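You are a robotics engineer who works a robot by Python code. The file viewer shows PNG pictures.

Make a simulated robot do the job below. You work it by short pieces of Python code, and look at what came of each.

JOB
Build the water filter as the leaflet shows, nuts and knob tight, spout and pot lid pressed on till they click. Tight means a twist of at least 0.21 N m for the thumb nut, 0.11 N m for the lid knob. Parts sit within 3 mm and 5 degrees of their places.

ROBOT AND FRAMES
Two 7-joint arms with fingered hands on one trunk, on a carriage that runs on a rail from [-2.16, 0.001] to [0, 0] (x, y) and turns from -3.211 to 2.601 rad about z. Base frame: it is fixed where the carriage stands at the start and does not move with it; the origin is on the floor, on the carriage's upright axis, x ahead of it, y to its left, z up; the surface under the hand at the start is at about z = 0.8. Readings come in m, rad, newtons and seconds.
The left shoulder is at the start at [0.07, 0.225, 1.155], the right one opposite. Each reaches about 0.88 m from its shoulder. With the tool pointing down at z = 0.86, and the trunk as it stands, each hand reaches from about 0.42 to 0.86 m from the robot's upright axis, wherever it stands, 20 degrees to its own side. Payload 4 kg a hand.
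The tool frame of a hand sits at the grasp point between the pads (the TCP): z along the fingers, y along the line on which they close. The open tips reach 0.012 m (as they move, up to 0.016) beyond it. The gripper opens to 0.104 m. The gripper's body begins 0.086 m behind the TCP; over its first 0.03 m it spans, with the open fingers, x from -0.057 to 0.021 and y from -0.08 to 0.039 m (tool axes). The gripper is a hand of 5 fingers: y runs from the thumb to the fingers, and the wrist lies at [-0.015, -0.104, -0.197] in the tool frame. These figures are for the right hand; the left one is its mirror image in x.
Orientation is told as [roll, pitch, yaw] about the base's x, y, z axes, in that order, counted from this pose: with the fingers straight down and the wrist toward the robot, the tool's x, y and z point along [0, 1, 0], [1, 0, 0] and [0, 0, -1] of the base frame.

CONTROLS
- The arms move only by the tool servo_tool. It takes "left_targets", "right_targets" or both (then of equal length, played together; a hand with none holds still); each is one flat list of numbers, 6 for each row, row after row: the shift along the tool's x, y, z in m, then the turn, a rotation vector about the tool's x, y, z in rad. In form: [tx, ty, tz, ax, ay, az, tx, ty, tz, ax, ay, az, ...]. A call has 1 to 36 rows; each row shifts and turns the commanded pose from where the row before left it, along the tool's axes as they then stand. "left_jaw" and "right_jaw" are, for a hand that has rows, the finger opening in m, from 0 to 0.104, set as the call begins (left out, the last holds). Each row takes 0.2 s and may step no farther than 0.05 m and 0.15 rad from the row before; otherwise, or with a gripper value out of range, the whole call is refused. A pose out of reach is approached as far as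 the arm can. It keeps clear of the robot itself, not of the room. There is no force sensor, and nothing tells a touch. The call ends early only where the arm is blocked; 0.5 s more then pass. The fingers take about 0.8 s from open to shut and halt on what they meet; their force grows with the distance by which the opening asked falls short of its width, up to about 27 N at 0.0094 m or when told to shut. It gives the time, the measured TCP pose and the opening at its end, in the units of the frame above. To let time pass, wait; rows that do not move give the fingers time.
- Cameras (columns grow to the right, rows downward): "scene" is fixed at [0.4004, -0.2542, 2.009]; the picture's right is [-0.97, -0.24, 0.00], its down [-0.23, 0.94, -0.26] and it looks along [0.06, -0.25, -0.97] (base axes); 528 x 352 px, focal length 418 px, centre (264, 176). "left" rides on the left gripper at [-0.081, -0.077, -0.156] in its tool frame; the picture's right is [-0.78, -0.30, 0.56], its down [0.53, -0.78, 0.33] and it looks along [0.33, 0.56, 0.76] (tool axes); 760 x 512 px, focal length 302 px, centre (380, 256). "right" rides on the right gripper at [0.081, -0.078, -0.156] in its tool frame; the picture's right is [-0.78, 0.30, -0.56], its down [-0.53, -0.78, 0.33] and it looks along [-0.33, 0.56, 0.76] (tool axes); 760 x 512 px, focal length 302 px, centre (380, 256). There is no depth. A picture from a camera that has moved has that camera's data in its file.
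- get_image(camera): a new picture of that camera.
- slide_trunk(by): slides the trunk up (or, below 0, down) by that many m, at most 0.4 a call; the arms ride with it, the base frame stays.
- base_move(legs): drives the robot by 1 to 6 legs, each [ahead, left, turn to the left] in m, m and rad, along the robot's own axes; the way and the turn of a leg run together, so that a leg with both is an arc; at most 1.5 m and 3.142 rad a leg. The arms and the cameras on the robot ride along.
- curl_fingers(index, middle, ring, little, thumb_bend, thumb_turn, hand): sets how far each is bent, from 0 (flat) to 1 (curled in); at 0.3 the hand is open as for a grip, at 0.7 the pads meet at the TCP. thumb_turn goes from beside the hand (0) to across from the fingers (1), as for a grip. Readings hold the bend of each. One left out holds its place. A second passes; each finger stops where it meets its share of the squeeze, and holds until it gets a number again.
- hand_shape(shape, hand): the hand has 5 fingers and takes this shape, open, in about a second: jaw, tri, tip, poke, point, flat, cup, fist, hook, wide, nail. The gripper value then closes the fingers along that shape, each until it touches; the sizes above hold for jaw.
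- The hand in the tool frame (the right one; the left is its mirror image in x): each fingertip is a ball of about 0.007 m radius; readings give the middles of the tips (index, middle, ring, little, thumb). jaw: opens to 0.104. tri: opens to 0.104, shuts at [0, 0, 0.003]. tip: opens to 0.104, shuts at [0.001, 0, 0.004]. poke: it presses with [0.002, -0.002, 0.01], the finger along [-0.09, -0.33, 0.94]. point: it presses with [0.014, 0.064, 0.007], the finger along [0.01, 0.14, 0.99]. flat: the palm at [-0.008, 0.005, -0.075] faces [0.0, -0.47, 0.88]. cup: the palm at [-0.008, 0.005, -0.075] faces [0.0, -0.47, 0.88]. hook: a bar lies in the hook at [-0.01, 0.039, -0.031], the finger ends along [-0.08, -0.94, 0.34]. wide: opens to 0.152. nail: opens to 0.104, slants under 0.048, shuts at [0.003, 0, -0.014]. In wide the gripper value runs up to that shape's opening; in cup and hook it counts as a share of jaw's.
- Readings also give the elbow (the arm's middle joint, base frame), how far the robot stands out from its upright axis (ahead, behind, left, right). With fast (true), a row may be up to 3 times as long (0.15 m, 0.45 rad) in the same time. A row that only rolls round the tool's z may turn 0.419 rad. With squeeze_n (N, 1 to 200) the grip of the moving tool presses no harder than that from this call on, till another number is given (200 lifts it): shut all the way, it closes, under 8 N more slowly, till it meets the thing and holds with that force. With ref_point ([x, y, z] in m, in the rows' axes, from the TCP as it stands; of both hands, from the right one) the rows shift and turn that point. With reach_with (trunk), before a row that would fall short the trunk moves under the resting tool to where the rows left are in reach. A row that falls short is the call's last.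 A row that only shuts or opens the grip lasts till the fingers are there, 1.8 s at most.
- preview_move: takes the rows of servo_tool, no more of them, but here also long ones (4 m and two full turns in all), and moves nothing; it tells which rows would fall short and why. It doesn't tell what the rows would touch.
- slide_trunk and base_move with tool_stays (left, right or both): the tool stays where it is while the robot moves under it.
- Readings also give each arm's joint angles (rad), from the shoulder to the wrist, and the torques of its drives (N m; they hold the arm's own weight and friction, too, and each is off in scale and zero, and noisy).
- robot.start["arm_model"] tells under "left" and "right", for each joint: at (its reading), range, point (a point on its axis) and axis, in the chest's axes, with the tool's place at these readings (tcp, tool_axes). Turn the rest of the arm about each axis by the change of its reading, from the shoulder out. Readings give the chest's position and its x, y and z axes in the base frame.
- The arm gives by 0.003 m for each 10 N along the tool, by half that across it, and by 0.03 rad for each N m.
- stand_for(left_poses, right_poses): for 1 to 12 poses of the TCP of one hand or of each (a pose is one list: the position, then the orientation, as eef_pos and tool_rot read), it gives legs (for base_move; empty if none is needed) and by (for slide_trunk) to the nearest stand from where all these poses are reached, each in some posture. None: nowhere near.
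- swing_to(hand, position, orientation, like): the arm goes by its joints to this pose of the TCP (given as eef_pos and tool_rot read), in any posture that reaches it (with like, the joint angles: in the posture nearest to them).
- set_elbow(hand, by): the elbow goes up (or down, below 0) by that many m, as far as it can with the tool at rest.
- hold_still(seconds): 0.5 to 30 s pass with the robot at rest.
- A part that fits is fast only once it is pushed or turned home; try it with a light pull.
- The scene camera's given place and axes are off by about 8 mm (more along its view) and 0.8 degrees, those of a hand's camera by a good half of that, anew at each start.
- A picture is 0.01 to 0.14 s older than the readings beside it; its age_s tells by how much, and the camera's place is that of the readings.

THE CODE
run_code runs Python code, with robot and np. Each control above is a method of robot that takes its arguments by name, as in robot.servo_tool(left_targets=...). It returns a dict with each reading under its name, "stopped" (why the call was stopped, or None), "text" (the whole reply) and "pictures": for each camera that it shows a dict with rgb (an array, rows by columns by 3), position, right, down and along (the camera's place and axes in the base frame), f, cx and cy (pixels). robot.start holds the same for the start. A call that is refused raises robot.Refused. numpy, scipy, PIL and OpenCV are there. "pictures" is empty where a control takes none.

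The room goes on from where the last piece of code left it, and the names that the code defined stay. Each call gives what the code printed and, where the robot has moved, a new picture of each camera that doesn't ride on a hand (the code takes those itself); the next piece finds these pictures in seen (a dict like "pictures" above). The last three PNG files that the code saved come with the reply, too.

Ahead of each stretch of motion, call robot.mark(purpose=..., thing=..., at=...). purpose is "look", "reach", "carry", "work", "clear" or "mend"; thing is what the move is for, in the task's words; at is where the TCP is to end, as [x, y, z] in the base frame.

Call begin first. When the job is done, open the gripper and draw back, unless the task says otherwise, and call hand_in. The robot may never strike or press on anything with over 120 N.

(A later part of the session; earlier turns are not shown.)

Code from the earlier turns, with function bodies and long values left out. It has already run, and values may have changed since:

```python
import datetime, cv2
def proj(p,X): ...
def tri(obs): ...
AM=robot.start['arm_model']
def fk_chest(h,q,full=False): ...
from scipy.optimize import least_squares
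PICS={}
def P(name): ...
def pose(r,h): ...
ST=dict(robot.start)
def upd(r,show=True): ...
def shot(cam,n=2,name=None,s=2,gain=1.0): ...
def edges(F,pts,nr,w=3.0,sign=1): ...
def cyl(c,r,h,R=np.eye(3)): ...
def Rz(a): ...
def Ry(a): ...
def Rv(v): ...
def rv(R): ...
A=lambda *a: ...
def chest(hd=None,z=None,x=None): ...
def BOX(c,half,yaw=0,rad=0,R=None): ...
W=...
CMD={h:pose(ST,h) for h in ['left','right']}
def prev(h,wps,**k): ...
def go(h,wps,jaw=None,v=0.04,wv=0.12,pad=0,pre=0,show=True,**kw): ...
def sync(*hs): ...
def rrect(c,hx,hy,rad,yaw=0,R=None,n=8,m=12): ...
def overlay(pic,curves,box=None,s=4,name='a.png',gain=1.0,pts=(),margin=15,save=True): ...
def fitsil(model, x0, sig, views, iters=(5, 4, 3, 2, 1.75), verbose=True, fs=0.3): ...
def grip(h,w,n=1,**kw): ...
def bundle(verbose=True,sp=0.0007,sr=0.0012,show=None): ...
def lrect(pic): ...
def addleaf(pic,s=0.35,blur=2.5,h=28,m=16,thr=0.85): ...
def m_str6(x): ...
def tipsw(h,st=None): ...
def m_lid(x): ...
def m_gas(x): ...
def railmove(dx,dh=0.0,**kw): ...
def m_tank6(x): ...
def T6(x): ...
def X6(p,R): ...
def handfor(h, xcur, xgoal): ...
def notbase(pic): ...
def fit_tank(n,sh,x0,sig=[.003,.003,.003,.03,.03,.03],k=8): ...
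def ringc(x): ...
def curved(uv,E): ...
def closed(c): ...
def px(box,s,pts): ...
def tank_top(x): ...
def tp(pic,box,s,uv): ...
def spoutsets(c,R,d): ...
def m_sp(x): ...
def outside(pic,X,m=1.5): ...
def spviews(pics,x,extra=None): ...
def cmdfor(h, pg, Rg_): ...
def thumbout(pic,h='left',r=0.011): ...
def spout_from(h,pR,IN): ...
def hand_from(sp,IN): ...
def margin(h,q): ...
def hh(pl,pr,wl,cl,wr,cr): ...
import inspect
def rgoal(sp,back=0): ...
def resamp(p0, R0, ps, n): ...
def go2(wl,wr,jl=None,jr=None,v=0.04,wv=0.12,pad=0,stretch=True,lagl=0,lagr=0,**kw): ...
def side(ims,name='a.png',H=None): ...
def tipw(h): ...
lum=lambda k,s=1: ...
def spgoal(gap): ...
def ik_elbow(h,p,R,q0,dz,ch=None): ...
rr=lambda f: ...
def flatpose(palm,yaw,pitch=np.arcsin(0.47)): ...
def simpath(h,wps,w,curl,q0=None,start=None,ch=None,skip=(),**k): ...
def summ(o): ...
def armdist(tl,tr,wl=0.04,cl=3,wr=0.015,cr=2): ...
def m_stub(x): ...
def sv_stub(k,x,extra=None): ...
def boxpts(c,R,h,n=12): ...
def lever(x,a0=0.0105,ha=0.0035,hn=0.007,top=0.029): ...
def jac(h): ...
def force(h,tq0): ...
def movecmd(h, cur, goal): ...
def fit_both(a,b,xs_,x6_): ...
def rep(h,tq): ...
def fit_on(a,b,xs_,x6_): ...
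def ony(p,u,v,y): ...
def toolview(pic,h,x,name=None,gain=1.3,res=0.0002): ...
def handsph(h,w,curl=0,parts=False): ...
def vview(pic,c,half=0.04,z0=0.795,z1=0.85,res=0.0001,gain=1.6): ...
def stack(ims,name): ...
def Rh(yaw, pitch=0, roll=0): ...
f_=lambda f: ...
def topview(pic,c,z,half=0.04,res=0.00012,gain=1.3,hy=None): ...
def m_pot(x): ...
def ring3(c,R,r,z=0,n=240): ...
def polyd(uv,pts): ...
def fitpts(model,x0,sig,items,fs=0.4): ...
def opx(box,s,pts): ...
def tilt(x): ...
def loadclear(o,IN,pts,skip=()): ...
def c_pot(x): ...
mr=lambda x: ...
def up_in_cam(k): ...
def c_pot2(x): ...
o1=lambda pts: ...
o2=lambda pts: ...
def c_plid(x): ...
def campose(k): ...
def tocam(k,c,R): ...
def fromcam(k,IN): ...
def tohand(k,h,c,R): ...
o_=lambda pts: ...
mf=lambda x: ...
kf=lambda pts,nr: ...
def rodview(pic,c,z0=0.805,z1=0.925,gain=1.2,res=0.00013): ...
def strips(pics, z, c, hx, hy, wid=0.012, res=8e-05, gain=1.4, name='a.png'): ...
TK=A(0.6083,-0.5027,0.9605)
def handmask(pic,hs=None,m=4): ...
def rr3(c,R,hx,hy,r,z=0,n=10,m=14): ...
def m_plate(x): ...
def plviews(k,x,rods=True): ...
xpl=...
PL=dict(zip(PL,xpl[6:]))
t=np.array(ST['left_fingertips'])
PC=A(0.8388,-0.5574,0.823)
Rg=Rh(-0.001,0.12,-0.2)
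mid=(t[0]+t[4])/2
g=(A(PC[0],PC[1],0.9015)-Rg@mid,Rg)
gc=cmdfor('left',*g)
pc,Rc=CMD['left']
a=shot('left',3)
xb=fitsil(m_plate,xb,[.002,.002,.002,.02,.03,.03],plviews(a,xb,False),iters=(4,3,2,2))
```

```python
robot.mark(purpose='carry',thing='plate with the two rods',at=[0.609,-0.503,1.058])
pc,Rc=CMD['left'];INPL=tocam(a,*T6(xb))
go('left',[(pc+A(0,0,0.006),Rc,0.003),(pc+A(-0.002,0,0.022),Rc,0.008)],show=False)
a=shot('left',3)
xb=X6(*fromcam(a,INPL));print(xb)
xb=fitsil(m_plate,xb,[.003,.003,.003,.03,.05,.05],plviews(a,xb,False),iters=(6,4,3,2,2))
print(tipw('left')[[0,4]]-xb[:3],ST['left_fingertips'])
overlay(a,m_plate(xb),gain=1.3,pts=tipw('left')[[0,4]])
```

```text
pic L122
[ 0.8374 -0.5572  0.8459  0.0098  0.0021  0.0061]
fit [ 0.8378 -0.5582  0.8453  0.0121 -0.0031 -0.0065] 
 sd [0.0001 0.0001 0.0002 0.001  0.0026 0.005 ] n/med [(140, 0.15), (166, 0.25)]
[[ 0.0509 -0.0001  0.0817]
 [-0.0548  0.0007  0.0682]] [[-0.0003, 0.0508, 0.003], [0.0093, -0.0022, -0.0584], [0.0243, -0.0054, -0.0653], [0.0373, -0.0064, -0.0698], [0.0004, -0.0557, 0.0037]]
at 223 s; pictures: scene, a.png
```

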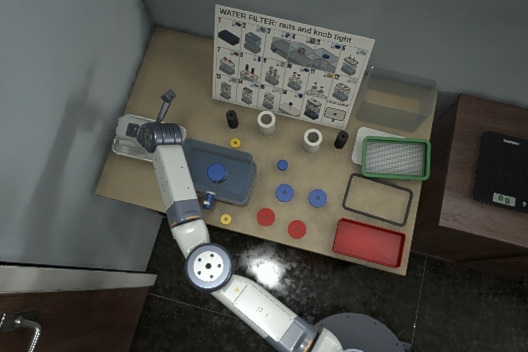

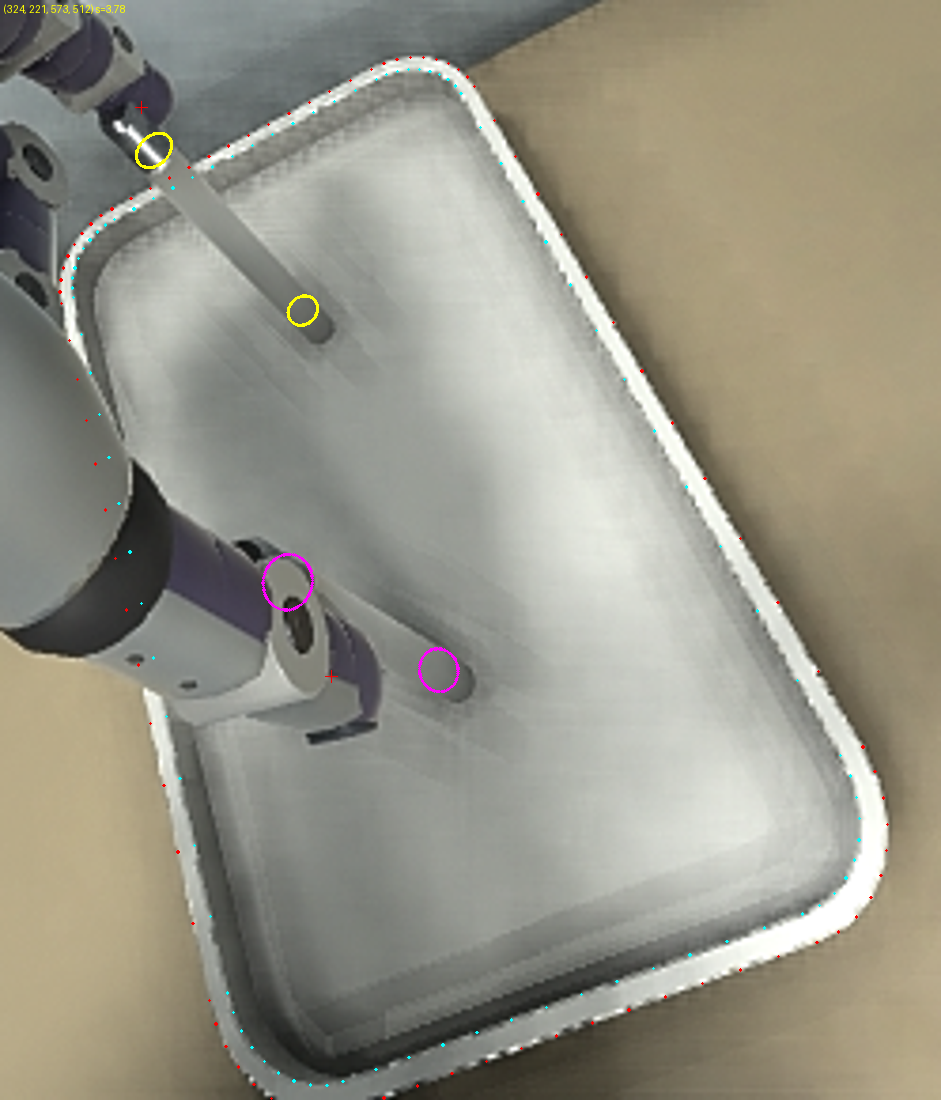

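```python
INPL=tocam(a,*T6(xb));cur=T6(xb)
def via(h,cur,goals):return [movecmd(h,cur,(np.array(g[0],float),g[1]))+tuple(g[2:]) for g in goals]
I3=np.eye(3)
wp=via('left',cur,[(A(0.833,-0.55,0.88),I3,0.02),(A(0.826,-0.52,0.985),I3,0.03),(A(0.80,-0.512,1.016),I3,0.03),(A(0.65,-0.503,1.02),I3,0.03),(A(TK[0]+0.008,TK[1],1.012),I3,0.018),(A(TK[0],TK[1],0.9975),I3,0.009)])
o=simpath('left',wp,0.09,3,skip=('rod1','rod2','plate'));summ(o);prev('left',wp)
INH=tohand(a,'left',*cur);print(loadclear(o,INH,rr3(A(0,0,0),I3,0.1005,0.063,0.02,-0.023),('plate','rod1','rod2')))
go('left',wp)
a=shot('left',4,'l.png',1.5)
xb=X6(*fromcam(a,INPL));print(xb)
xb=fitsil(m_plate,xb,[.003,.003,.003,.03,.05,.05],plviews(a,xb,False),iters=(6,4,3,2,2))
def c_tank(x):
    c=A(x[0],x[1],x[2]);R=Rz(x[3]);return [rr3(c,R,0.0954,0.0573,0.017,m=40),rr3(c,R,0.0925,0.0545,0.014,m=40),rr3(c,R,0.0954,0.0573,0.017,-0.1095,m=40),rr3(c,R,0.103,0.0655,0.025,-0.1015,m=40)]
overlay(a,m_plate(xb)[:1]+c_tank(np.r_[TK,0]),gain=1.3,box=(320,200,640,512),s=3.5)
```

```text
n 18 min clear (64, 'index', 'wallx') maxerr 0.0 max dq 0.13 q4max 1.78 end q [ 1.47  1.77 -1.13  1.78  0.84 -1.83  1.63] el [ 0.54 -0.15  1.15] min el z 1.13
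every row is in reach
left fingertips at the last pose, as now bent (base frame): [[0.659, -0.504, 1.08], [0.599, -0.482, 1.133], [0.596, -0.465, 1.135], [0.595, -0.453, 1.138], [0.553, -0.503, 1.068]]
(17, 'tank', 17)
left t 227.2 pos [ 0.6074 -0.5029  1.0785] err mm [-0.5  1.4  0.5] rot err [-0.006 -0.001 -0.002] w 0.0151 
  q [1.613, 1.772, -1.241, 1.782, 0.817, -1.843, 1.606] el [0.5408, -0.1577, 1.1368] chest z 1.1352 
  tq [4.15, -1.48, 6.73, -0.53, -0.74, 0.19, 0.01]
pic L123
[ 0.6076 -0.5032  0.997   0.0025 -0.0033 -0.0047]
fit [ 0.6058 -0.5001  0.9828  0.005  -0.1617 -0.0409] 
 sd [0.0002 0.0001 0.001  0.0017 0.0082 0.0179] n/med [(57, 0.32), (82, 0.26)]
at 228 s; pictures: scene, l.png, a.png
```

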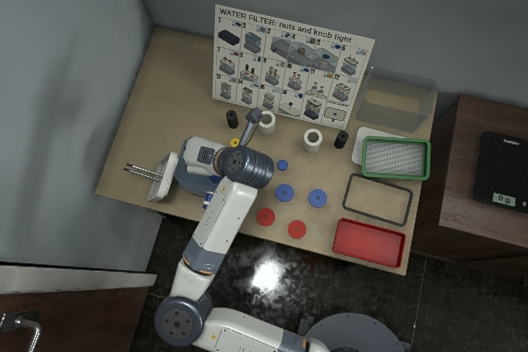

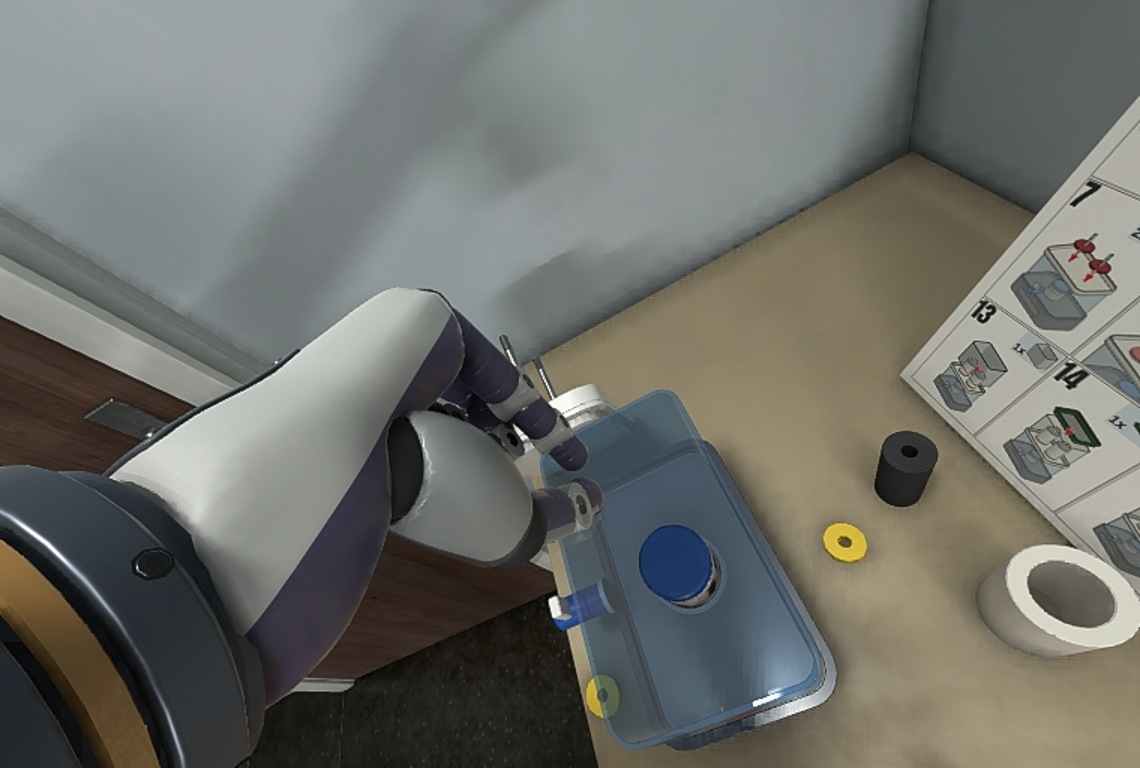

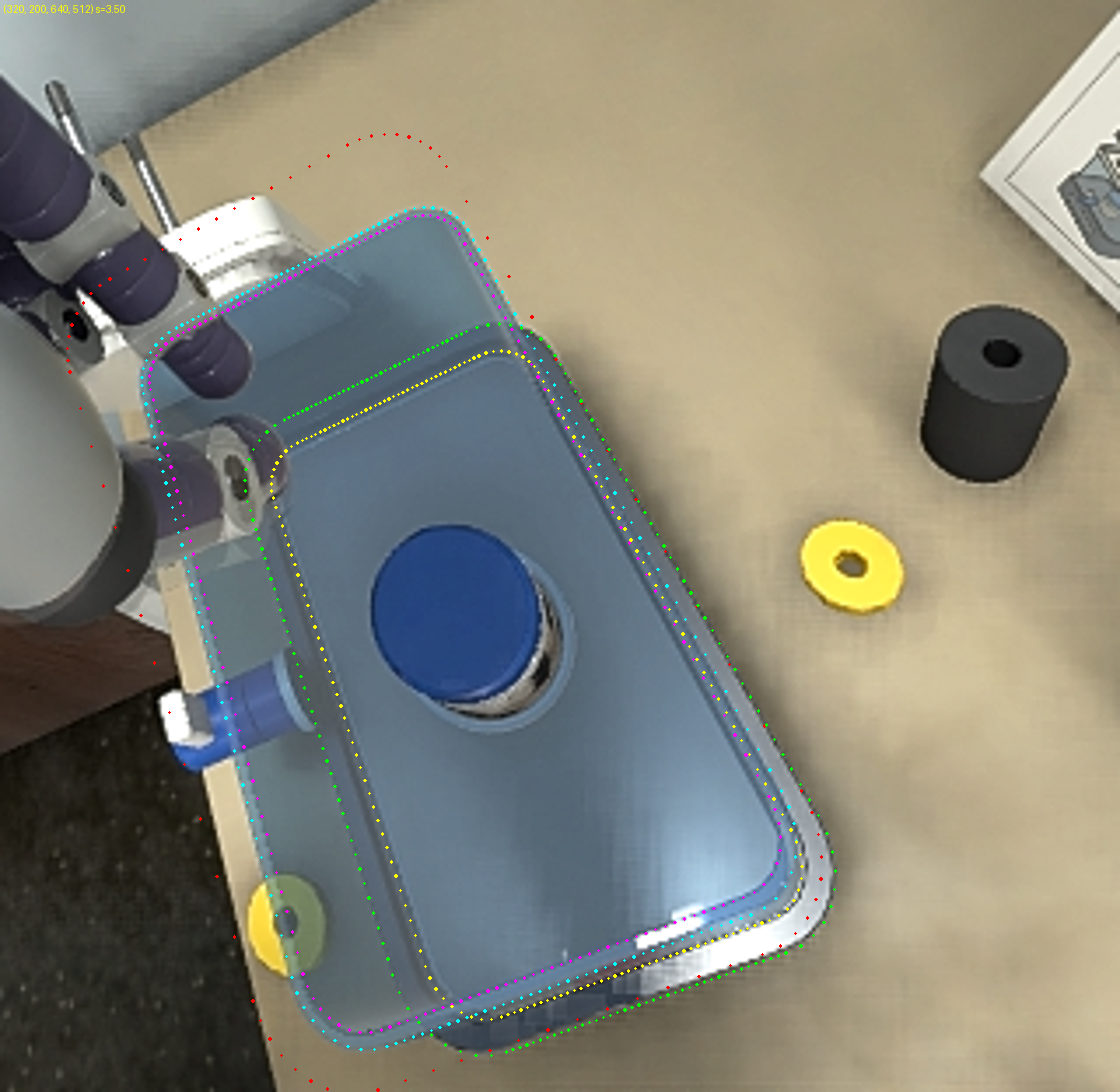

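```python
s=shot('scene',6);a=shot('left',4,'l.png',1.5)
overlay(s,[],box=(90,110,270,230),s=8,name='a.png',gain=1.3)
overlay(a,[],box=(310,200,430,320),s=8,name='b.png',gain=1.1)
```

```text
pic S124
pic L125
at 228 s; pictures: l.png, a.png, b.png
```

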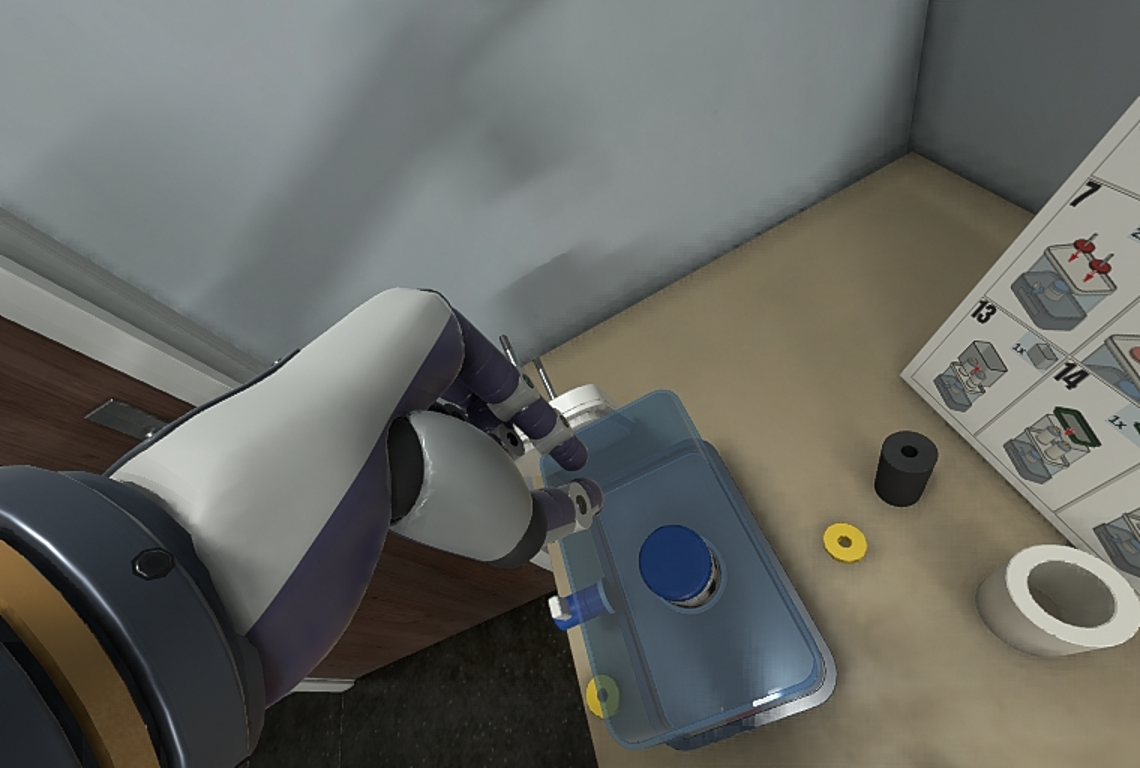

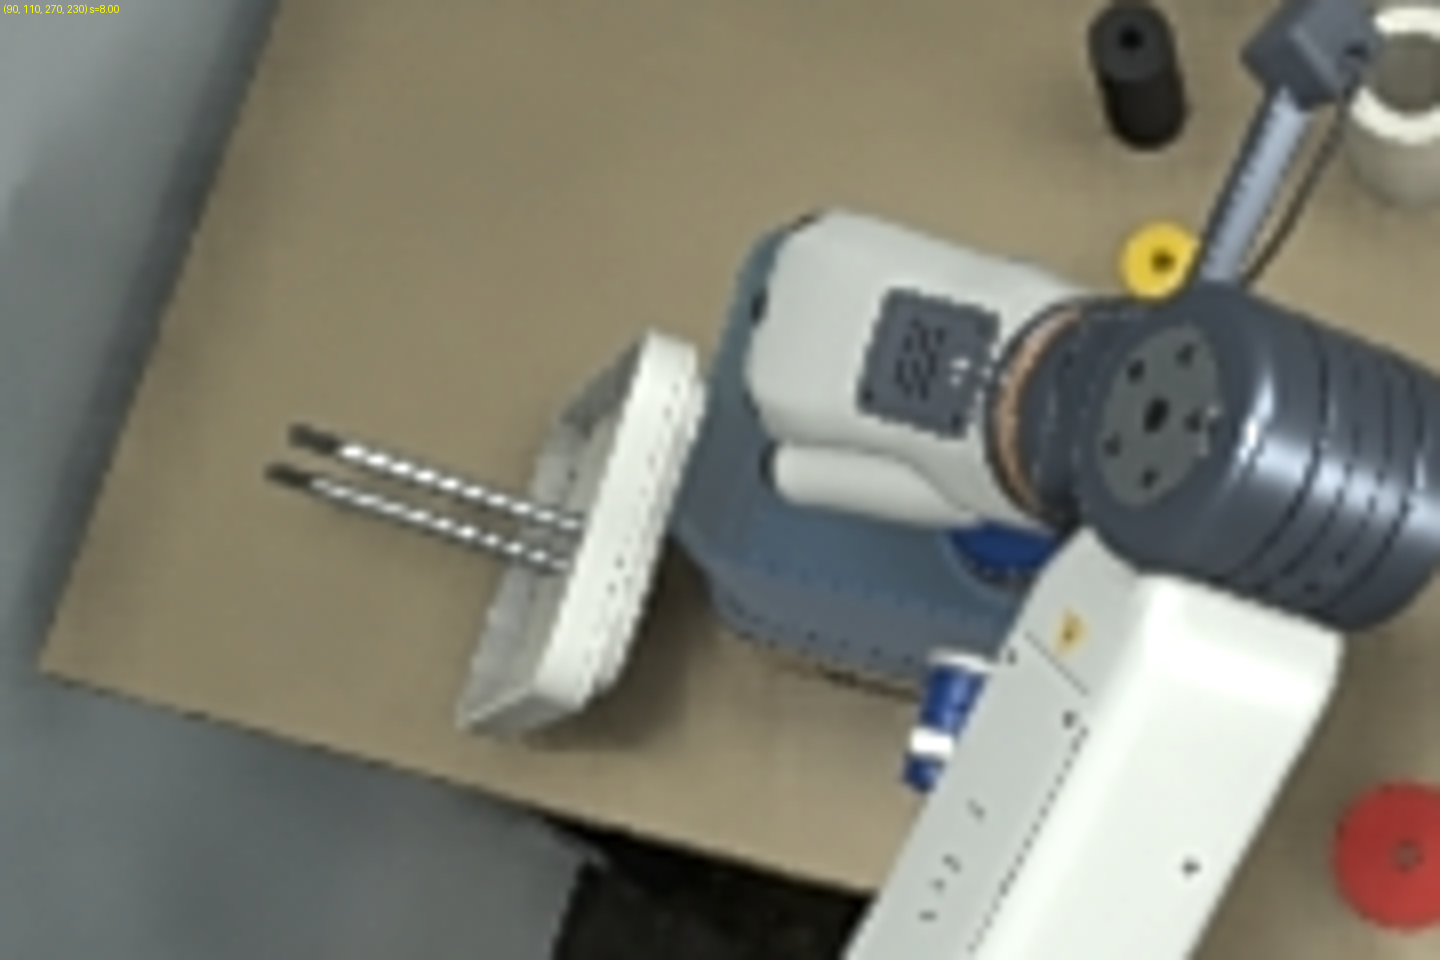

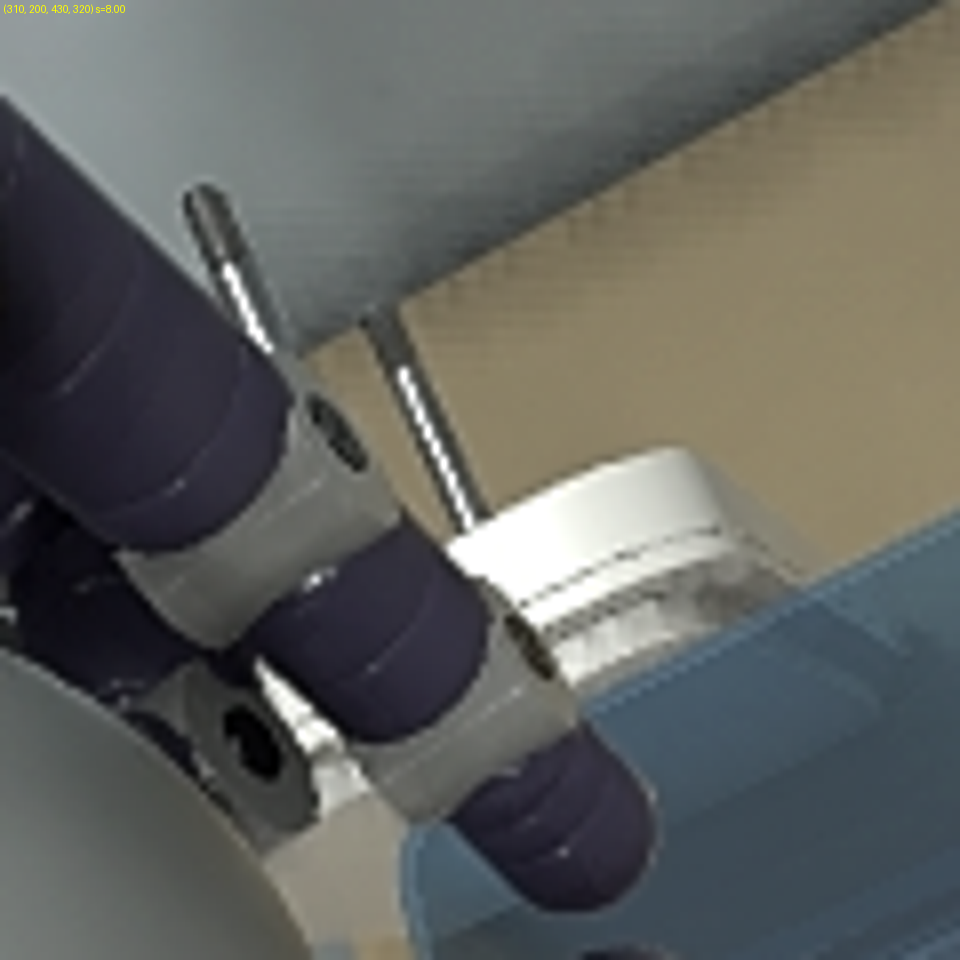

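```python
U,e=tri([(P(s),126.7,163.9),(P(a),335.2,224.2)]);print(U,e)
Lo,e=tri([(P(s),123.5,168.7),(P(a),356.8,239.3)]);print(Lo,e,np.linalg.norm(U-Lo))
os_=lambda pts:opx((90,110),8,pts);oa=lambda pts:opx((310,200),8,pts)
R0=Rz(0)@Ry(1.3)
def Tp(x):return np.array(x[:3]),Rv(x[3:6])@R0
def c_pl(x):
    c,R=Tp(x);rod=lambda sg:c+np.c_[np.full(30,sg*0.0432),np.zeros(30),np.linspace(-0.012,0.095,30)]@R.T
    return [rr3(c,R,0.1004,0.0626,0.0213),rr3(c,R,0.1004,0.0626,0.0213,-0.013),rod(-1),rod(1),rr3(c,R,0.1004,0.0626,0.0213,-0.017),rr3(c,R,0.0915,0.0535,0.013,-0.023)]
def fitmix(model,x0,sig,items,pts3=(),extra=None,fs=0.4):
    x0=np.array(x0,float);sig=np.array(sig,float);fr=sig>0
    def f(y):
        z=x0.copy();z[fr]+=y*sig[fr];M=model(z)
        r=[polyd(proj(P(k),M[i]),np.array(u,float))/fs for k,i,u in items]+[(proj(P(k),M[i][j])-np.array(u))/fs for k,i,j,u in pts3]+[y]
        if extra:r.append(np.atleast_1d(extra(z,M)))
        return np.concatenate(r)
    s_=least_squares(f,np.zeros(fr.sum()),loss='soft_l1');x=x0.copy();x[fr]+=s_.x*sig[fr]
    sd=np.zeros(len(x));sd[fr]=np.sqrt(np.diag(np.linalg.pinv(s_.jac.T@s_.jac)))*sig[fr];print('fit',x.round(4),'sd',sd.round(4),'rms',np.sqrt(np.mean(s_.fun**2)).round(2));return x
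xf=fitmix(c_pl,np.r_[(U+Lo)/2-R0[:,2]*0.095,0,0,0],[.02]*3+[.3]*3,
 [(s,0,os_([(640,350),(615,430),(580,540),(545,660),(500,700),(462,722),(485,630),(530,490),(600,375)])),(s,2,os_([(400,467),(500,500),(570,522)])),(s,3,os_([(400,513),(480,540),(560,567)])),(a,0,oa([(450,542),(520,508),(600,466),(660,448)])),(a,1,oa([(530,606),(600,566),(660,540),(710,531)])),(a,2,oa([(240,285),(265,340)])),(a,3,oa([(420,410),(465,510)]))],
 [(s,2,-1,(126.7,163.9)),(s,3,-1,(123.5,168.7)),(a,2,-1,(335.2,224.2)),(a,3,-1,(356.8,239.3))],extra=lambda z,M:(min(M[0][:,2].min(),M[4][:,2].min())-0.800)/0.0007)
c,R=Tp(xf);print(c,R);M=c_pl(xf);print('low',M[0][:,2].min(),M[4][:,2].min(),M[5][:,2].min(),'high',M[0][:,2].max(),'tank dist',W['tank'](M[5]).min(),W['tank'](M[4]).min(),W['base'](M[5]).min(),'ymax',M[0][:,1].max())
side([overlay(s,M[:4],box=(110,130,200,220),s=9,save=False,gain=1.2),overlay(a,M[:4]+M[5:],box=(310,200,450,340),s=6,save=False)],'a.png')
```

```text
[ 0.8223 -0.4471  0.9774] [array([-0. , -0.1]), array([-0.1,  0.2])]
[ 0.8587 -0.4461  0.8981] [array([0.1, 0.1]), array([ 0.1, -0.2])] 0.08724777039219443
fit [ 0.7569 -0.4469  0.8977  0.0059 -0.1454  0.0123] sd [0.0007 0.0004 0.0009 0.0056 0.004  0.0053] rms 1.07
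[ 0.7569 -0.4469  0.8977] [[ 0.4042 -0.0127  0.9146]
 [ 0.0097  0.9999  0.0096]
 [-0.9146  0.005   0.4043]]
low 0.8056728679783282 0.7988002677350118 0.8045188358940781 high 0.9897451631655724 tank dist 0.0015264560121867887 0.007460239109947239 0.034918978610643615 ymax -0.38349073430188313
at 228 s; pictures: a.png
```

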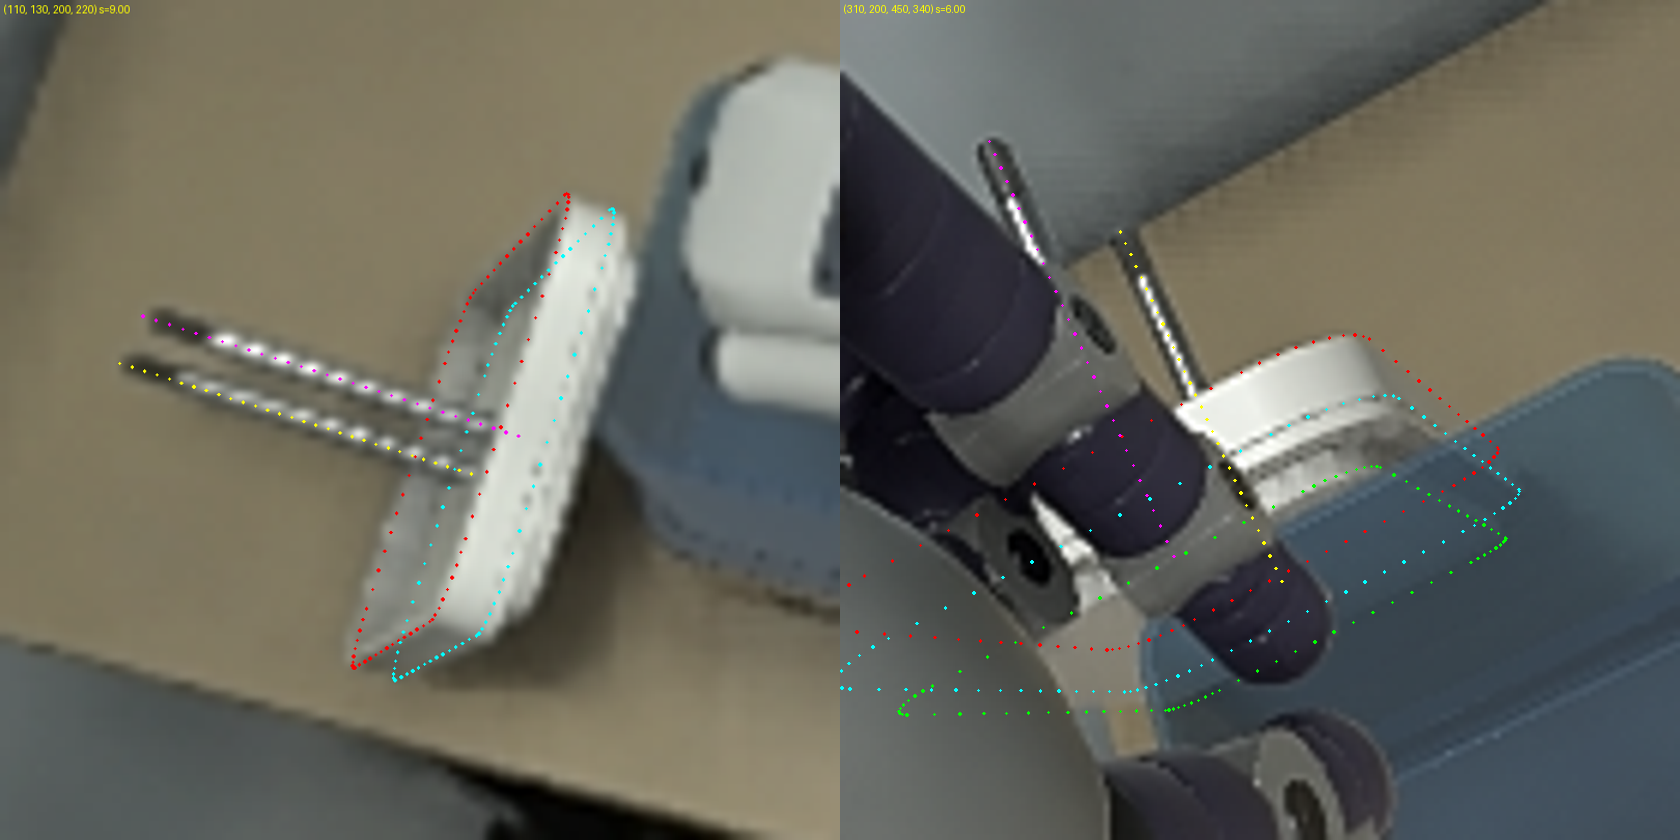

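```python
cF,RF=Tp(xf)
def SEG(a_,b_,r):
    a_,b_=np.array(a_),np.array(b_)
    def f(X):
        t=np.clip(((X-a_)@(b_-a_))/((b_-a_)@(b_-a_)),0,1);return np.linalg.norm(X-a_-t[:,None]*(b_-a_),axis=1)-r
    return f
def setplate(c,R):
    W['plate']=BOX(c-R[:,2]*0.0115,(0.1005,0.063,0.0115),0,0.021,R)
    W['rod1']=SEG(c-R[:,0]*0.0432,c-R[:,0]*0.0432+R[:,2]*0.092,0.004);W['rod2']=SEG(c+R[:,0]*0.0432,c+R[:,0]*0.0432+R[:,2]*0.092,0.004)
setplate(cF,RF)
hd=tri([(P(s),22,324),(P(a),120/1.5,420/1.5)]);print('door handle',hd)
RPH=np.c_[A(0,0,-1),A(1,0,0),A(0,-1,0)]  # tool axes in the plate frame
def plgrasp(c,R,back=0,h=0.07):return c+R@A(0,-0.006+back,h),R@RPH
g=plgrasp(cF,RF);pre=plgrasp(cF,RF,0.05)
sync('left');p0,R0_=CMD['left'];f_=lambda f:Rv(f*rv(g[1]@R0_.T))@R0_;print(np.linalg.norm(rv(g[1]@R0_.T)))
wp=[(A(0.70,-0.42,1.09),f_(0.35)),(A(0.79,-0.355,1.02),f_(0.8)),(pre[0]+A(0,0.02,0.015),g[1]),pre]
o=simpath('left',wp+[g],0.104,2);summ(o)
for t in o[::2]+[o[-1]]:print(t[0].round(3),t[2].round(2),t[4][3].round(2),t[5])
prev('left',wp+[g])
goals=[(cF+A(0.004,0,0.012),RF),(cF+A(0.022,-0.005,0.06),Ry(0.9)),(A(0.79,-0.47,1.02),Ry(0.35)),(A(0.75,-0.485,1.03),I3),(A(0.62,-0.5027,1.02),I3),(A(TK[0],TK[1],0.9775),I3)]
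o2=simpath('left',[plgrasp(*q) for q in goals],0.094,2,q0=o[-1][2],start=g,skip=('plate','rod1','rod2'));summ(o2)
INH=(g[1].T@(cF-g[0]),g[1].T@RF);PLP=np.vstack([rr3(A(0,0,0),I3,0.1005,0.063,0.02,z) for z in(0,-0.017)]+[rr3(A(0,0,0),I3,0.0915,0.0535,0.013,-0.023)])
for i,t in enumerate(o2):print(t[0].round(3),t[2].round(2),t[4][3].round(2),t[5],loadclear([t],INH,PLP,('plate','rod1','rod2'))[:2])
```

```text
door handle (array([ 0.8976, -0.0397,  1.0631]), [array([-3.3, -3.4]), array([-2.2,  6.4])])
1.8053860671329236
n 20 min clear (3, 'index', 'rod2') maxerr 0.0 max dq 0.07 q4max 1.78 end q [ 2.51  2.25 -1.82  1.08  1.46 -0.96  1.87] el [ 0.5  -0.08  0.97] min el z 0.966
[ 0.623 -0.489  1.08 ] [ 1.62  1.83 -1.22  1.78  0.88 -1.79  1.65] [ 0.54 -0.13  1.14] (89, 'middle', 'plate')
[ 0.654 -0.461  1.084] [ 1.64  1.96 -1.21  1.75  0.99 -1.68  1.71] [ 0.54 -0.09  1.13] (77, 'middle', 'plate')
[ 0.685 -0.434  1.088] [ 1.71  2.06 -1.22  1.69  1.09 -1.59  1.73] [ 0.54 -0.06  1.12] (75, 'middle', 'plate')
[ 0.713 -0.411  1.08 ] [ 1.8   2.14 -1.27  1.63  1.17 -1.5   1.77] [ 0.53 -0.03  1.1 ] (70, 'middle', 'plate')
[ 0.739 -0.392  1.06 ] [ 1.9   2.22 -1.34  1.56  1.26 -1.4   1.8 ] [ 0.52 -0.01  1.08] (68, 'middle', 'plate')
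[ 0.764 -0.374  1.04 ] [ 2.01  2.28 -1.4   1.48  1.33 -1.32  1.82] [ 0.51 -0.    1.05] (71, 'little', 'plate')
[ 0.79  -0.355  1.02 ] [ 2.12  2.33 -1.43  1.38  1.41 -1.26  1.82] [0.5  0.   1.02] (79, 'little', 'plate')
[ 0.805 -0.369  0.981] [ 2.26  2.35 -1.54  1.29  1.44 -1.16  1.84] [ 0.49 -0.01  0.99] (59, 'little', 'plate')
[ 0.82  -0.382  0.941] [ 2.39  2.35 -1.64  1.18  1.49 -1.06  1.83] [ 0.49 -0.03  0.97] (39, 'little', 'plate')
[ 0.821 -0.427  0.926] [ 2.47  2.29 -1.76  1.12  1.47 -0.99  1.85] [ 0.5  -0.06  0.97] (12, 'middle', 'rod2')
[ 0.821 -0.452  0.926] [ 2.51  2.25 -1.82  1.08  1.46 -0.96  1.87] [ 0.5  -0.08  0.97] (3, 'index', 'rod2')
every row is in reach
left fingertips at the last pose, as now bent (base frame): [[0.824, -0.455, 0.923], [0.81, -0.404, 0.925], [0.794, -0.396, 0.921], [0.784, -0.39, 0.918], [0.815, -0.454, 0.938]]
n 18 min clear (35, 'little', 'tank') maxerr 0.0001 max dq 0.14 q4max 2.08 end q [ 2.52  2.54 -2.09  2.08  0.05 -0.64  2.36] el [ 0.44 -0.02  0.91] min el z 0.905
[ 0.825 -0.452  0.938] [ 2.49  2.22 -1.79  1.07  1.46 -0.98  1.88] [ 0.5  -0.08  0.98] (66, 'middle', 'table') (8, 'table')
[ 0.828 -0.454  0.959] [ 2.47  2.22 -1.77  1.11  1.43 -0.95  1.86] [ 0.51 -0.08  0.98] (78, 'cam', 'wallx') (17, 'tank')
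[ 0.831 -0.456  0.98 ] [ 2.45  2.21 -1.74  1.14  1.4  -0.92  1.84] [ 0.51 -0.07  0.99] (83, 'index', 'wallx') (25, 'tank')
[ 0.834 -0.458  1.001] [ 2.44  2.2  -1.72  1.17  1.37 -0.89  1.82] [ 0.51 -0.07  0.99] (77, 'index', 'wallx') (35, 'tank')
[ 0.83  -0.461  1.018] [ 2.42  2.22 -1.71  1.23  1.31 -0.84  1.81] [ 0.51 -0.07  0.99] (77, 'index', 'wallx') (38, 'tank')
[ 0.826 -0.465  1.035] [ 2.41  2.23 -1.71  1.28  1.26 -0.78  1.8 ] [ 0.51 -0.06  0.99] (78, 'index', 'wallx') (43, 'tank')
[ 0.822 -0.469  1.052] [ 2.4   2.23 -1.71  1.33  1.2  -0.73  1.78] [ 0.51 -0.06  0.99] (79, 'index', 'wallx') (49, 'tank')
[ 0.818 -0.472  1.069] [ 2.4   2.23 -1.71  1.37  1.14 -0.67  1.76] [ 0.51 -0.06  0.99] (81, 'middle', 'wallx') (55, 'tank')
[ 0.814 -0.476  1.086] [ 2.4   2.23 -1.71  1.4   1.09 -0.62  1.73] [ 0.51 -0.06  0.99] (81, 'middle', 'wallx') (63, 'tank')
[ 0.793 -0.481  1.091] [ 2.41  2.28 -1.74  1.5   0.96 -0.56  1.77] [ 0.5  -0.05  0.98] (99, 'middle', 'wallx') (55, 'tank')
[ 0.771 -0.486  1.095] [ 2.44  2.32 -1.78  1.58  0.82 -0.51  1.8 ] [ 0.49 -0.05  0.97] (100, 'little', 'tank') (49, 'tank')
[ 0.75  -0.491  1.1  ] [ 2.48  2.35 -1.81  1.65  0.69 -0.47  1.81] [ 0.48 -0.05  0.95] (96, 'little', 'tank') (47, 'tank')
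[ 0.718 -0.495  1.098] [ 2.55  2.4  -1.85  1.77  0.57 -0.54  1.87] [ 0.47 -0.05  0.93] (87, 'little', 'tank') (45, 'tank')
[ 0.685 -0.5    1.095] [ 2.58  2.45 -1.89  1.88  0.46 -0.61  1.95] [ 0.46 -0.05  0.92] (83, 'little', 'tank') (42, 'tank')
[ 0.652 -0.504  1.092] [ 2.6   2.48 -1.94  1.98  0.35 -0.67  2.05] [ 0.45 -0.05  0.91] (80, 'little', 'tank') (39, 'tank')
[ 0.62  -0.509  1.09 ] [ 2.6   2.5  -2.    2.08  0.24 -0.72  2.15] [ 0.45 -0.05  0.91] (76, 'palm', 'tank') (37, 'tank')
[ 0.614 -0.509  1.069] [ 2.57  2.53 -2.04  2.08  0.16 -0.68  2.22] [ 0.44 -0.04  0.9 ] (56, 'little', 'tank') (16, 'tank')
[ 0.608 -0.509  1.048] [ 2.52  2.54 -2.09  2.08  0.05 -0.64  2.36] [ 0.44 -0.02  0.91] (35, 'little', 'tank') (0, 'tank')
at 228 s; pictures: scene
```

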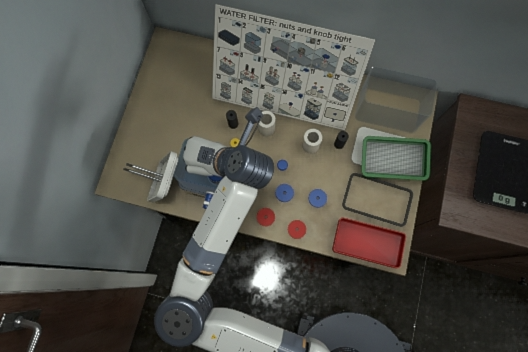

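```python
robot.mark(purpose='mend',thing='plate with the two rods',at=[float(v) for v in g[0]])
upd(robot.base_move(legs=[[0,0,0.40]]));sync()
upd(robot.hand_shape(shape='tri',hand='left'),False)
p0,R0_=CMD['left'];f_=lambda f:Rv(f*rv(g[1]@R0_.T))@R0_
wp=[(A(0.785,-0.30,1.02),f_(0.6)),(pre[0]+A(0,0.03,0.015),g[1]),(pre[0],pre[1],0.02)]
o=simpath('left',wp+[g],0.104,2);summ(o);print([t[5] for t in o],max(t[2][1] for t in o))
o2=simpath('left',[plgrasp(*q) for q in goals],0.094,2,q0=o[-1][2],start=g,skip=('plate','rod1','rod2'));summ(o2)
prev('left',wp+[g])
```

```text
t 229.9 stopped None base [0.001, -0.0024, -1.416] chest z 1.1352
  left [0.7551, -0.2252, 1.0765] [-0.199, -0.118, 0.389] w 0.0 q [1.611, 1.773, -1.241, 1.782, 0.819, -1.841, 1.607] el [0.5568, 0.0699, 1.1374]
  right [-0.2039, -0.5324, 1.0701] [0.004, -0.349, -1.21] w 0.0697 q [0.607, 1.049, -0.059, 2.33, 1.035, -1.484, 0.553] el [-0.4843, -0.2621, 1.0052]
n 19 min clear (3, 'index', 'rod2') maxerr 0.0001 max dq 0.26 q4max 1.76 end q [ 1.51  1.51 -1.92  1.09  2.56 -0.35  1.7 ] el [ 0.57 -0.02  1.13] min el z 1.108
[(135, 'index', 'wallx'), (133, 'index', 'wallx'), (130, 'index', 'wallx'), (124, 'thumb', 'plate'), (117, 'thumb', 'plate'), (111, 'thumb', 'plate'), (105, 'thumb', 'plate'), (100, 'thumb', 'plate'), (96, 'thumb', 'plate'), (86, 'thumb', 'plate'), (78, 'thumb', 'plate'), (72, 'thumb', 'plate'), (69, 'thumb', 'plate'), (61, 'little', 'plate'), (47, 'little', 'plate'), (33, 'little', 'plate'), (22, 'little', 'plate'), (12, 'middle', 'rod2'), (3, 'index', 'rod2')] 1.8768361388429775
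n 18 min clear (35, 'little', 'tank') maxerr 0.0453 max dq 0.4 q4max 1.97 end q [ 1.31  1.55 -1.63  1.96 -0.34 -0.96  2.98] el [ 0.57 -0.01  1.13] min el z 1.099
every row is in reach
left fingertips at the last pose, as now bent (base frame): [[0.852, -0.455, 0.878], [0.836, -0.455, 0.873], [0.796, -0.395, 0.923], [0.785, -0.389, 0.919], [0.799, -0.455, 0.978]]
at 231 s; pictures: scene
```

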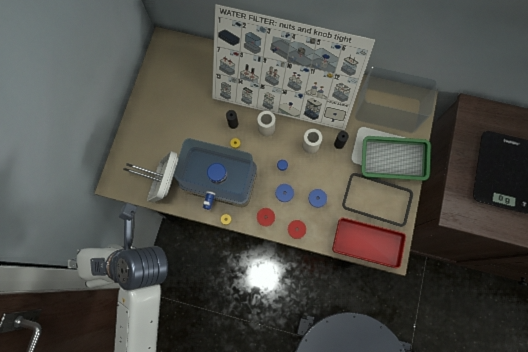

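```python
for dz in(-0.08,-0.14,-0.2):
    q1,pw=ik_elbow('left',*CMD['left'],ST['left_joint angles'],dz);print(dz,q1.round(2),pw[3].round(2))
    o=simpath('left',wp+[g],0.104,2,q0=q1);summ(o)
    o2=simpath('left',[plgrasp(*q) for q in goals],0.094,2,q0=o[-1][2],start=g,skip=('plate','rod1','rod2'));summ(o2);print('  min|q6|',min(abs(t[2][5]) for t in o+o2))
```

```text
-0.08 [ 1.32  1.81 -1.03  1.79  0.89 -1.78  1.66] [0.55 0.08 1.16]
n 19 min clear (3, 'index', 'rod2') maxerr 0.0001 max dq 0.27 q4max 1.76 end q [ 1.51  1.51 -1.92  1.09  2.56 -0.35  1.7 ] el [ 0.57 -0.02  1.13] min el z 1.121
n 18 min clear (35, 'little', 'tank') maxerr 0.0453 max dq 0.4 q4max 1.97 end q [ 1.31  1.55 -1.63  1.96 -0.34 -0.96  2.98] el [ 0.57 -0.01  1.13] min el z 1.099
  min|q6| 0.24736893188768316
-0.14 [ 1.32  1.81 -1.03  1.79  0.89 -1.78  1.66] [0.55 0.08 1.16]
n 19 min clear (3, 'index', 'rod2') maxerr 0.0001 max dq 0.27 q4max 1.76 end q [ 1.51  1.51 -1.92  1.09  2.56 -0.35  1.7 ] el [ 0.57 -0.02  1.13] min el z 1.121
n 18 min clear (35, 'little', 'tank') maxerr 0.0453 max dq 0.4 q4max 1.97 end q [ 1.31  1.55 -1.63  1.96 -0.34 -0.96  2.98] el [ 0.57 -0.01  1.13] min el z 1.099
  min|q6| 0.24736893188768316
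-0.2 [ 1.32  1.81 -1.03  1.79  0.89 -1.78  1.66] [0.55 0.08 1.16]
n 19 min clear (3, 'index', 'rod2') maxerr 0.0001 max dq 0.27 q4max 1.76 end q [ 1.51  1.51 -1.92  1.09  2.56 -0.35  1.7 ] el [ 0.57 -0.02  1.13] min el z 1.121
n 18 min clear (35, 'little', 'tank') maxerr 0.0453 max dq 0.4 q4max 1.97 end q [ 1.31  1.55 -1.63  1.96 -0.34 -0.96  2.98] el [ 0.57 -0.01  1.13] min el z 1.099
  min|q6| 0.24736893188768316
at 231 s; pictures: none, as the robot has not moved
```

```python
o=simpath('left',wp[:2],0.104,2);summ(o)
for dz in(-0.1,-0.16):
    q1,pw=ik_elbow('left',*wp[1],o[-1][2],dz);print(dz,q1.round(2),pw[3].round(2))
    o1=simpath('left',[g],0.104,2,q0=q1,start=wp[1]);summ(o1)
    o2=simpath('left',[plgrasp(*q) for q in goals],0.094,2,q0=o1[-1][2],start=g,skip=('plate','rod1','rod2'));summ(o2);print('  min|q6|',min(abs(t[2][5]) for t in o1+o2))
go('left',wp[:2],jaw=0.104,squeeze_n=200)
```

```text
n 15 min clear (47, 'little', 'plate') maxerr 0.0 max dq 0.26 q4max 1.76 end q [ 1.91  1.77 -2.14  1.26  2.24 -0.46  1.84] el [0.56 0.06 1.11] min el z 1.108
-0.1 [ 1.9   1.77 -2.13  1.26  2.25 -0.46  1.83] [0.56 0.06 1.11]
n 3 min clear (3, 'index', 'rod2') maxerr 0.0001 max dq 0.32 q4max 1.22 end q [ 1.51  1.51 -1.92  1.09  2.56 -0.35  1.7 ] el [ 0.57 -0.02  1.13] min el z 1.118
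n 18 min clear (35, 'little', 'tank') maxerr 0.0453 max dq 0.4 q4max 1.97 end q [ 1.31  1.55 -1.63  1.96 -0.34 -0.96  2.98] el [ 0.57 -0.01  1.13] min el z 1.099
  min|q6| 0.24742140772489277
-0.16 [ 1.9   1.77 -2.13  1.26  2.25 -0.46  1.83] [0.56 0.06 1.11]
n 3 min clear (3, 'index', 'rod2') maxerr 0.0001 max dq 0.32 q4max 1.22 end q [ 1.51  1.51 -1.92  1.09  2.56 -0.35  1.7 ] el [ 0.57 -0.02  1.13] min el z 1.118
n 18 min clear (35, 'little', 'tank') maxerr 0.0453 max dq 0.4 q4max 1.97 end q [ 1.31  1.55 -1.63  1.96 -0.34 -0.96  2.98] el [ 0.57 -0.01  1.13] min el z 1.099
  min|q6| 0.24742140772489277
left t 234.3 pos [ 0.8215 -0.3711  0.9421] err mm [1.1 1.1 0.9] rot err [-0.002 -0.002  0.   ] w 0.1039 
  q [1.906, 1.761, -2.131, 1.257, 2.246, -0.463, 1.833] el [0.5559, 0.0606, 1.1062] chest z 1.1334 
  tq [4.35, -7.37, 7.35, 0.03, 0.28, 0.52, -0.01]
at 234 s; pictures: scene
```

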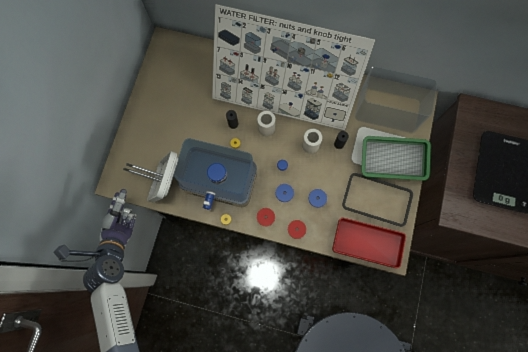

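```python
def family(h,p,R,q0,ch=None,step=0.05,n=140):
    o_,Rc_=ch or chest();pc=Rc_.T@(p-o_);Rt=Rc_.T@R;rg=np.array(AM[h]['range']);out=[]
    for sg in(-1,1):
        q=np.array(q0,float);prevn=None;L=[]
        for it in range(n):
            for k in range(5):
                P_,R_,pts,axs=fk_chest(h,q,True);J=np.vstack([np.cross(axs,P_-pts).T,0.3*axs.T]);e=np.r_[pc-P_,0.3*rv(Rt@R_.T)]
                q=q+J.T@np.linalg.solve(J@J.T+1e-5*np.eye(6),e)
            if (q<rg[:,0]).any() or (q>rg[:,1]).any():break
            L.append((q.copy(),Rc_@pts[3]+o_))
            nn=np.linalg.svd(J)[2][-1]
            nn=nn*(sg*np.sign(nn[np.abs(nn).argmax()]) if prevn is None else np.sign(nn@prevn));prevn=nn;q=q+step*nn
        out=L[::-1] if sg<0 else out+L[1:]
    return out
F_=family('left',*CMD['left'],ST['left_joint angles'])
for q_,e_ in F_[::7]+[F_[-1]]:print(q_.round(2),e_.round(2))
a=shot('left',4,'l.png',1.5)
overlay(a,c_pl(xf)[:4],gain=1.3,pts=tipw('left')[[0,1,4]])
```

```text
[ 0.86  1.73 -1.35  1.27  2.85 -0.35  1.44] [0.57 0.04 1.16]
[ 1.09  1.73 -1.53  1.27  2.7  -0.36  1.55] [0.56 0.05 1.15]
[ 1.33  1.73 -1.72  1.27  2.56 -0.38  1.64] [0.56 0.05 1.14]
[ 1.58  1.74 -1.9   1.27  2.42 -0.41  1.73] [0.56 0.06 1.13]
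[ 1.83  1.76 -2.08  1.27  2.28 -0.45  1.82] [0.56 0.06 1.11]
[ 2.08  1.79 -2.24  1.27  2.12 -0.5   1.9 ] [0.56 0.06 1.09]
[ 2.33  1.85 -2.36  1.27  1.95 -0.58  1.98] [0.55 0.06 1.07]
[ 2.56  1.93 -2.43  1.27  1.75 -0.69  2.03] [0.55 0.06 1.04]
[ 2.79  2.03 -2.44  1.27  1.55 -0.83  2.05] [0.54 0.05 1.  ]
[ 2.96  2.13 -2.41  1.27  1.38 -0.97  2.03] [0.52 0.03 0.96]
pic L126
at 234 s; pictures: l.png, a.png
```

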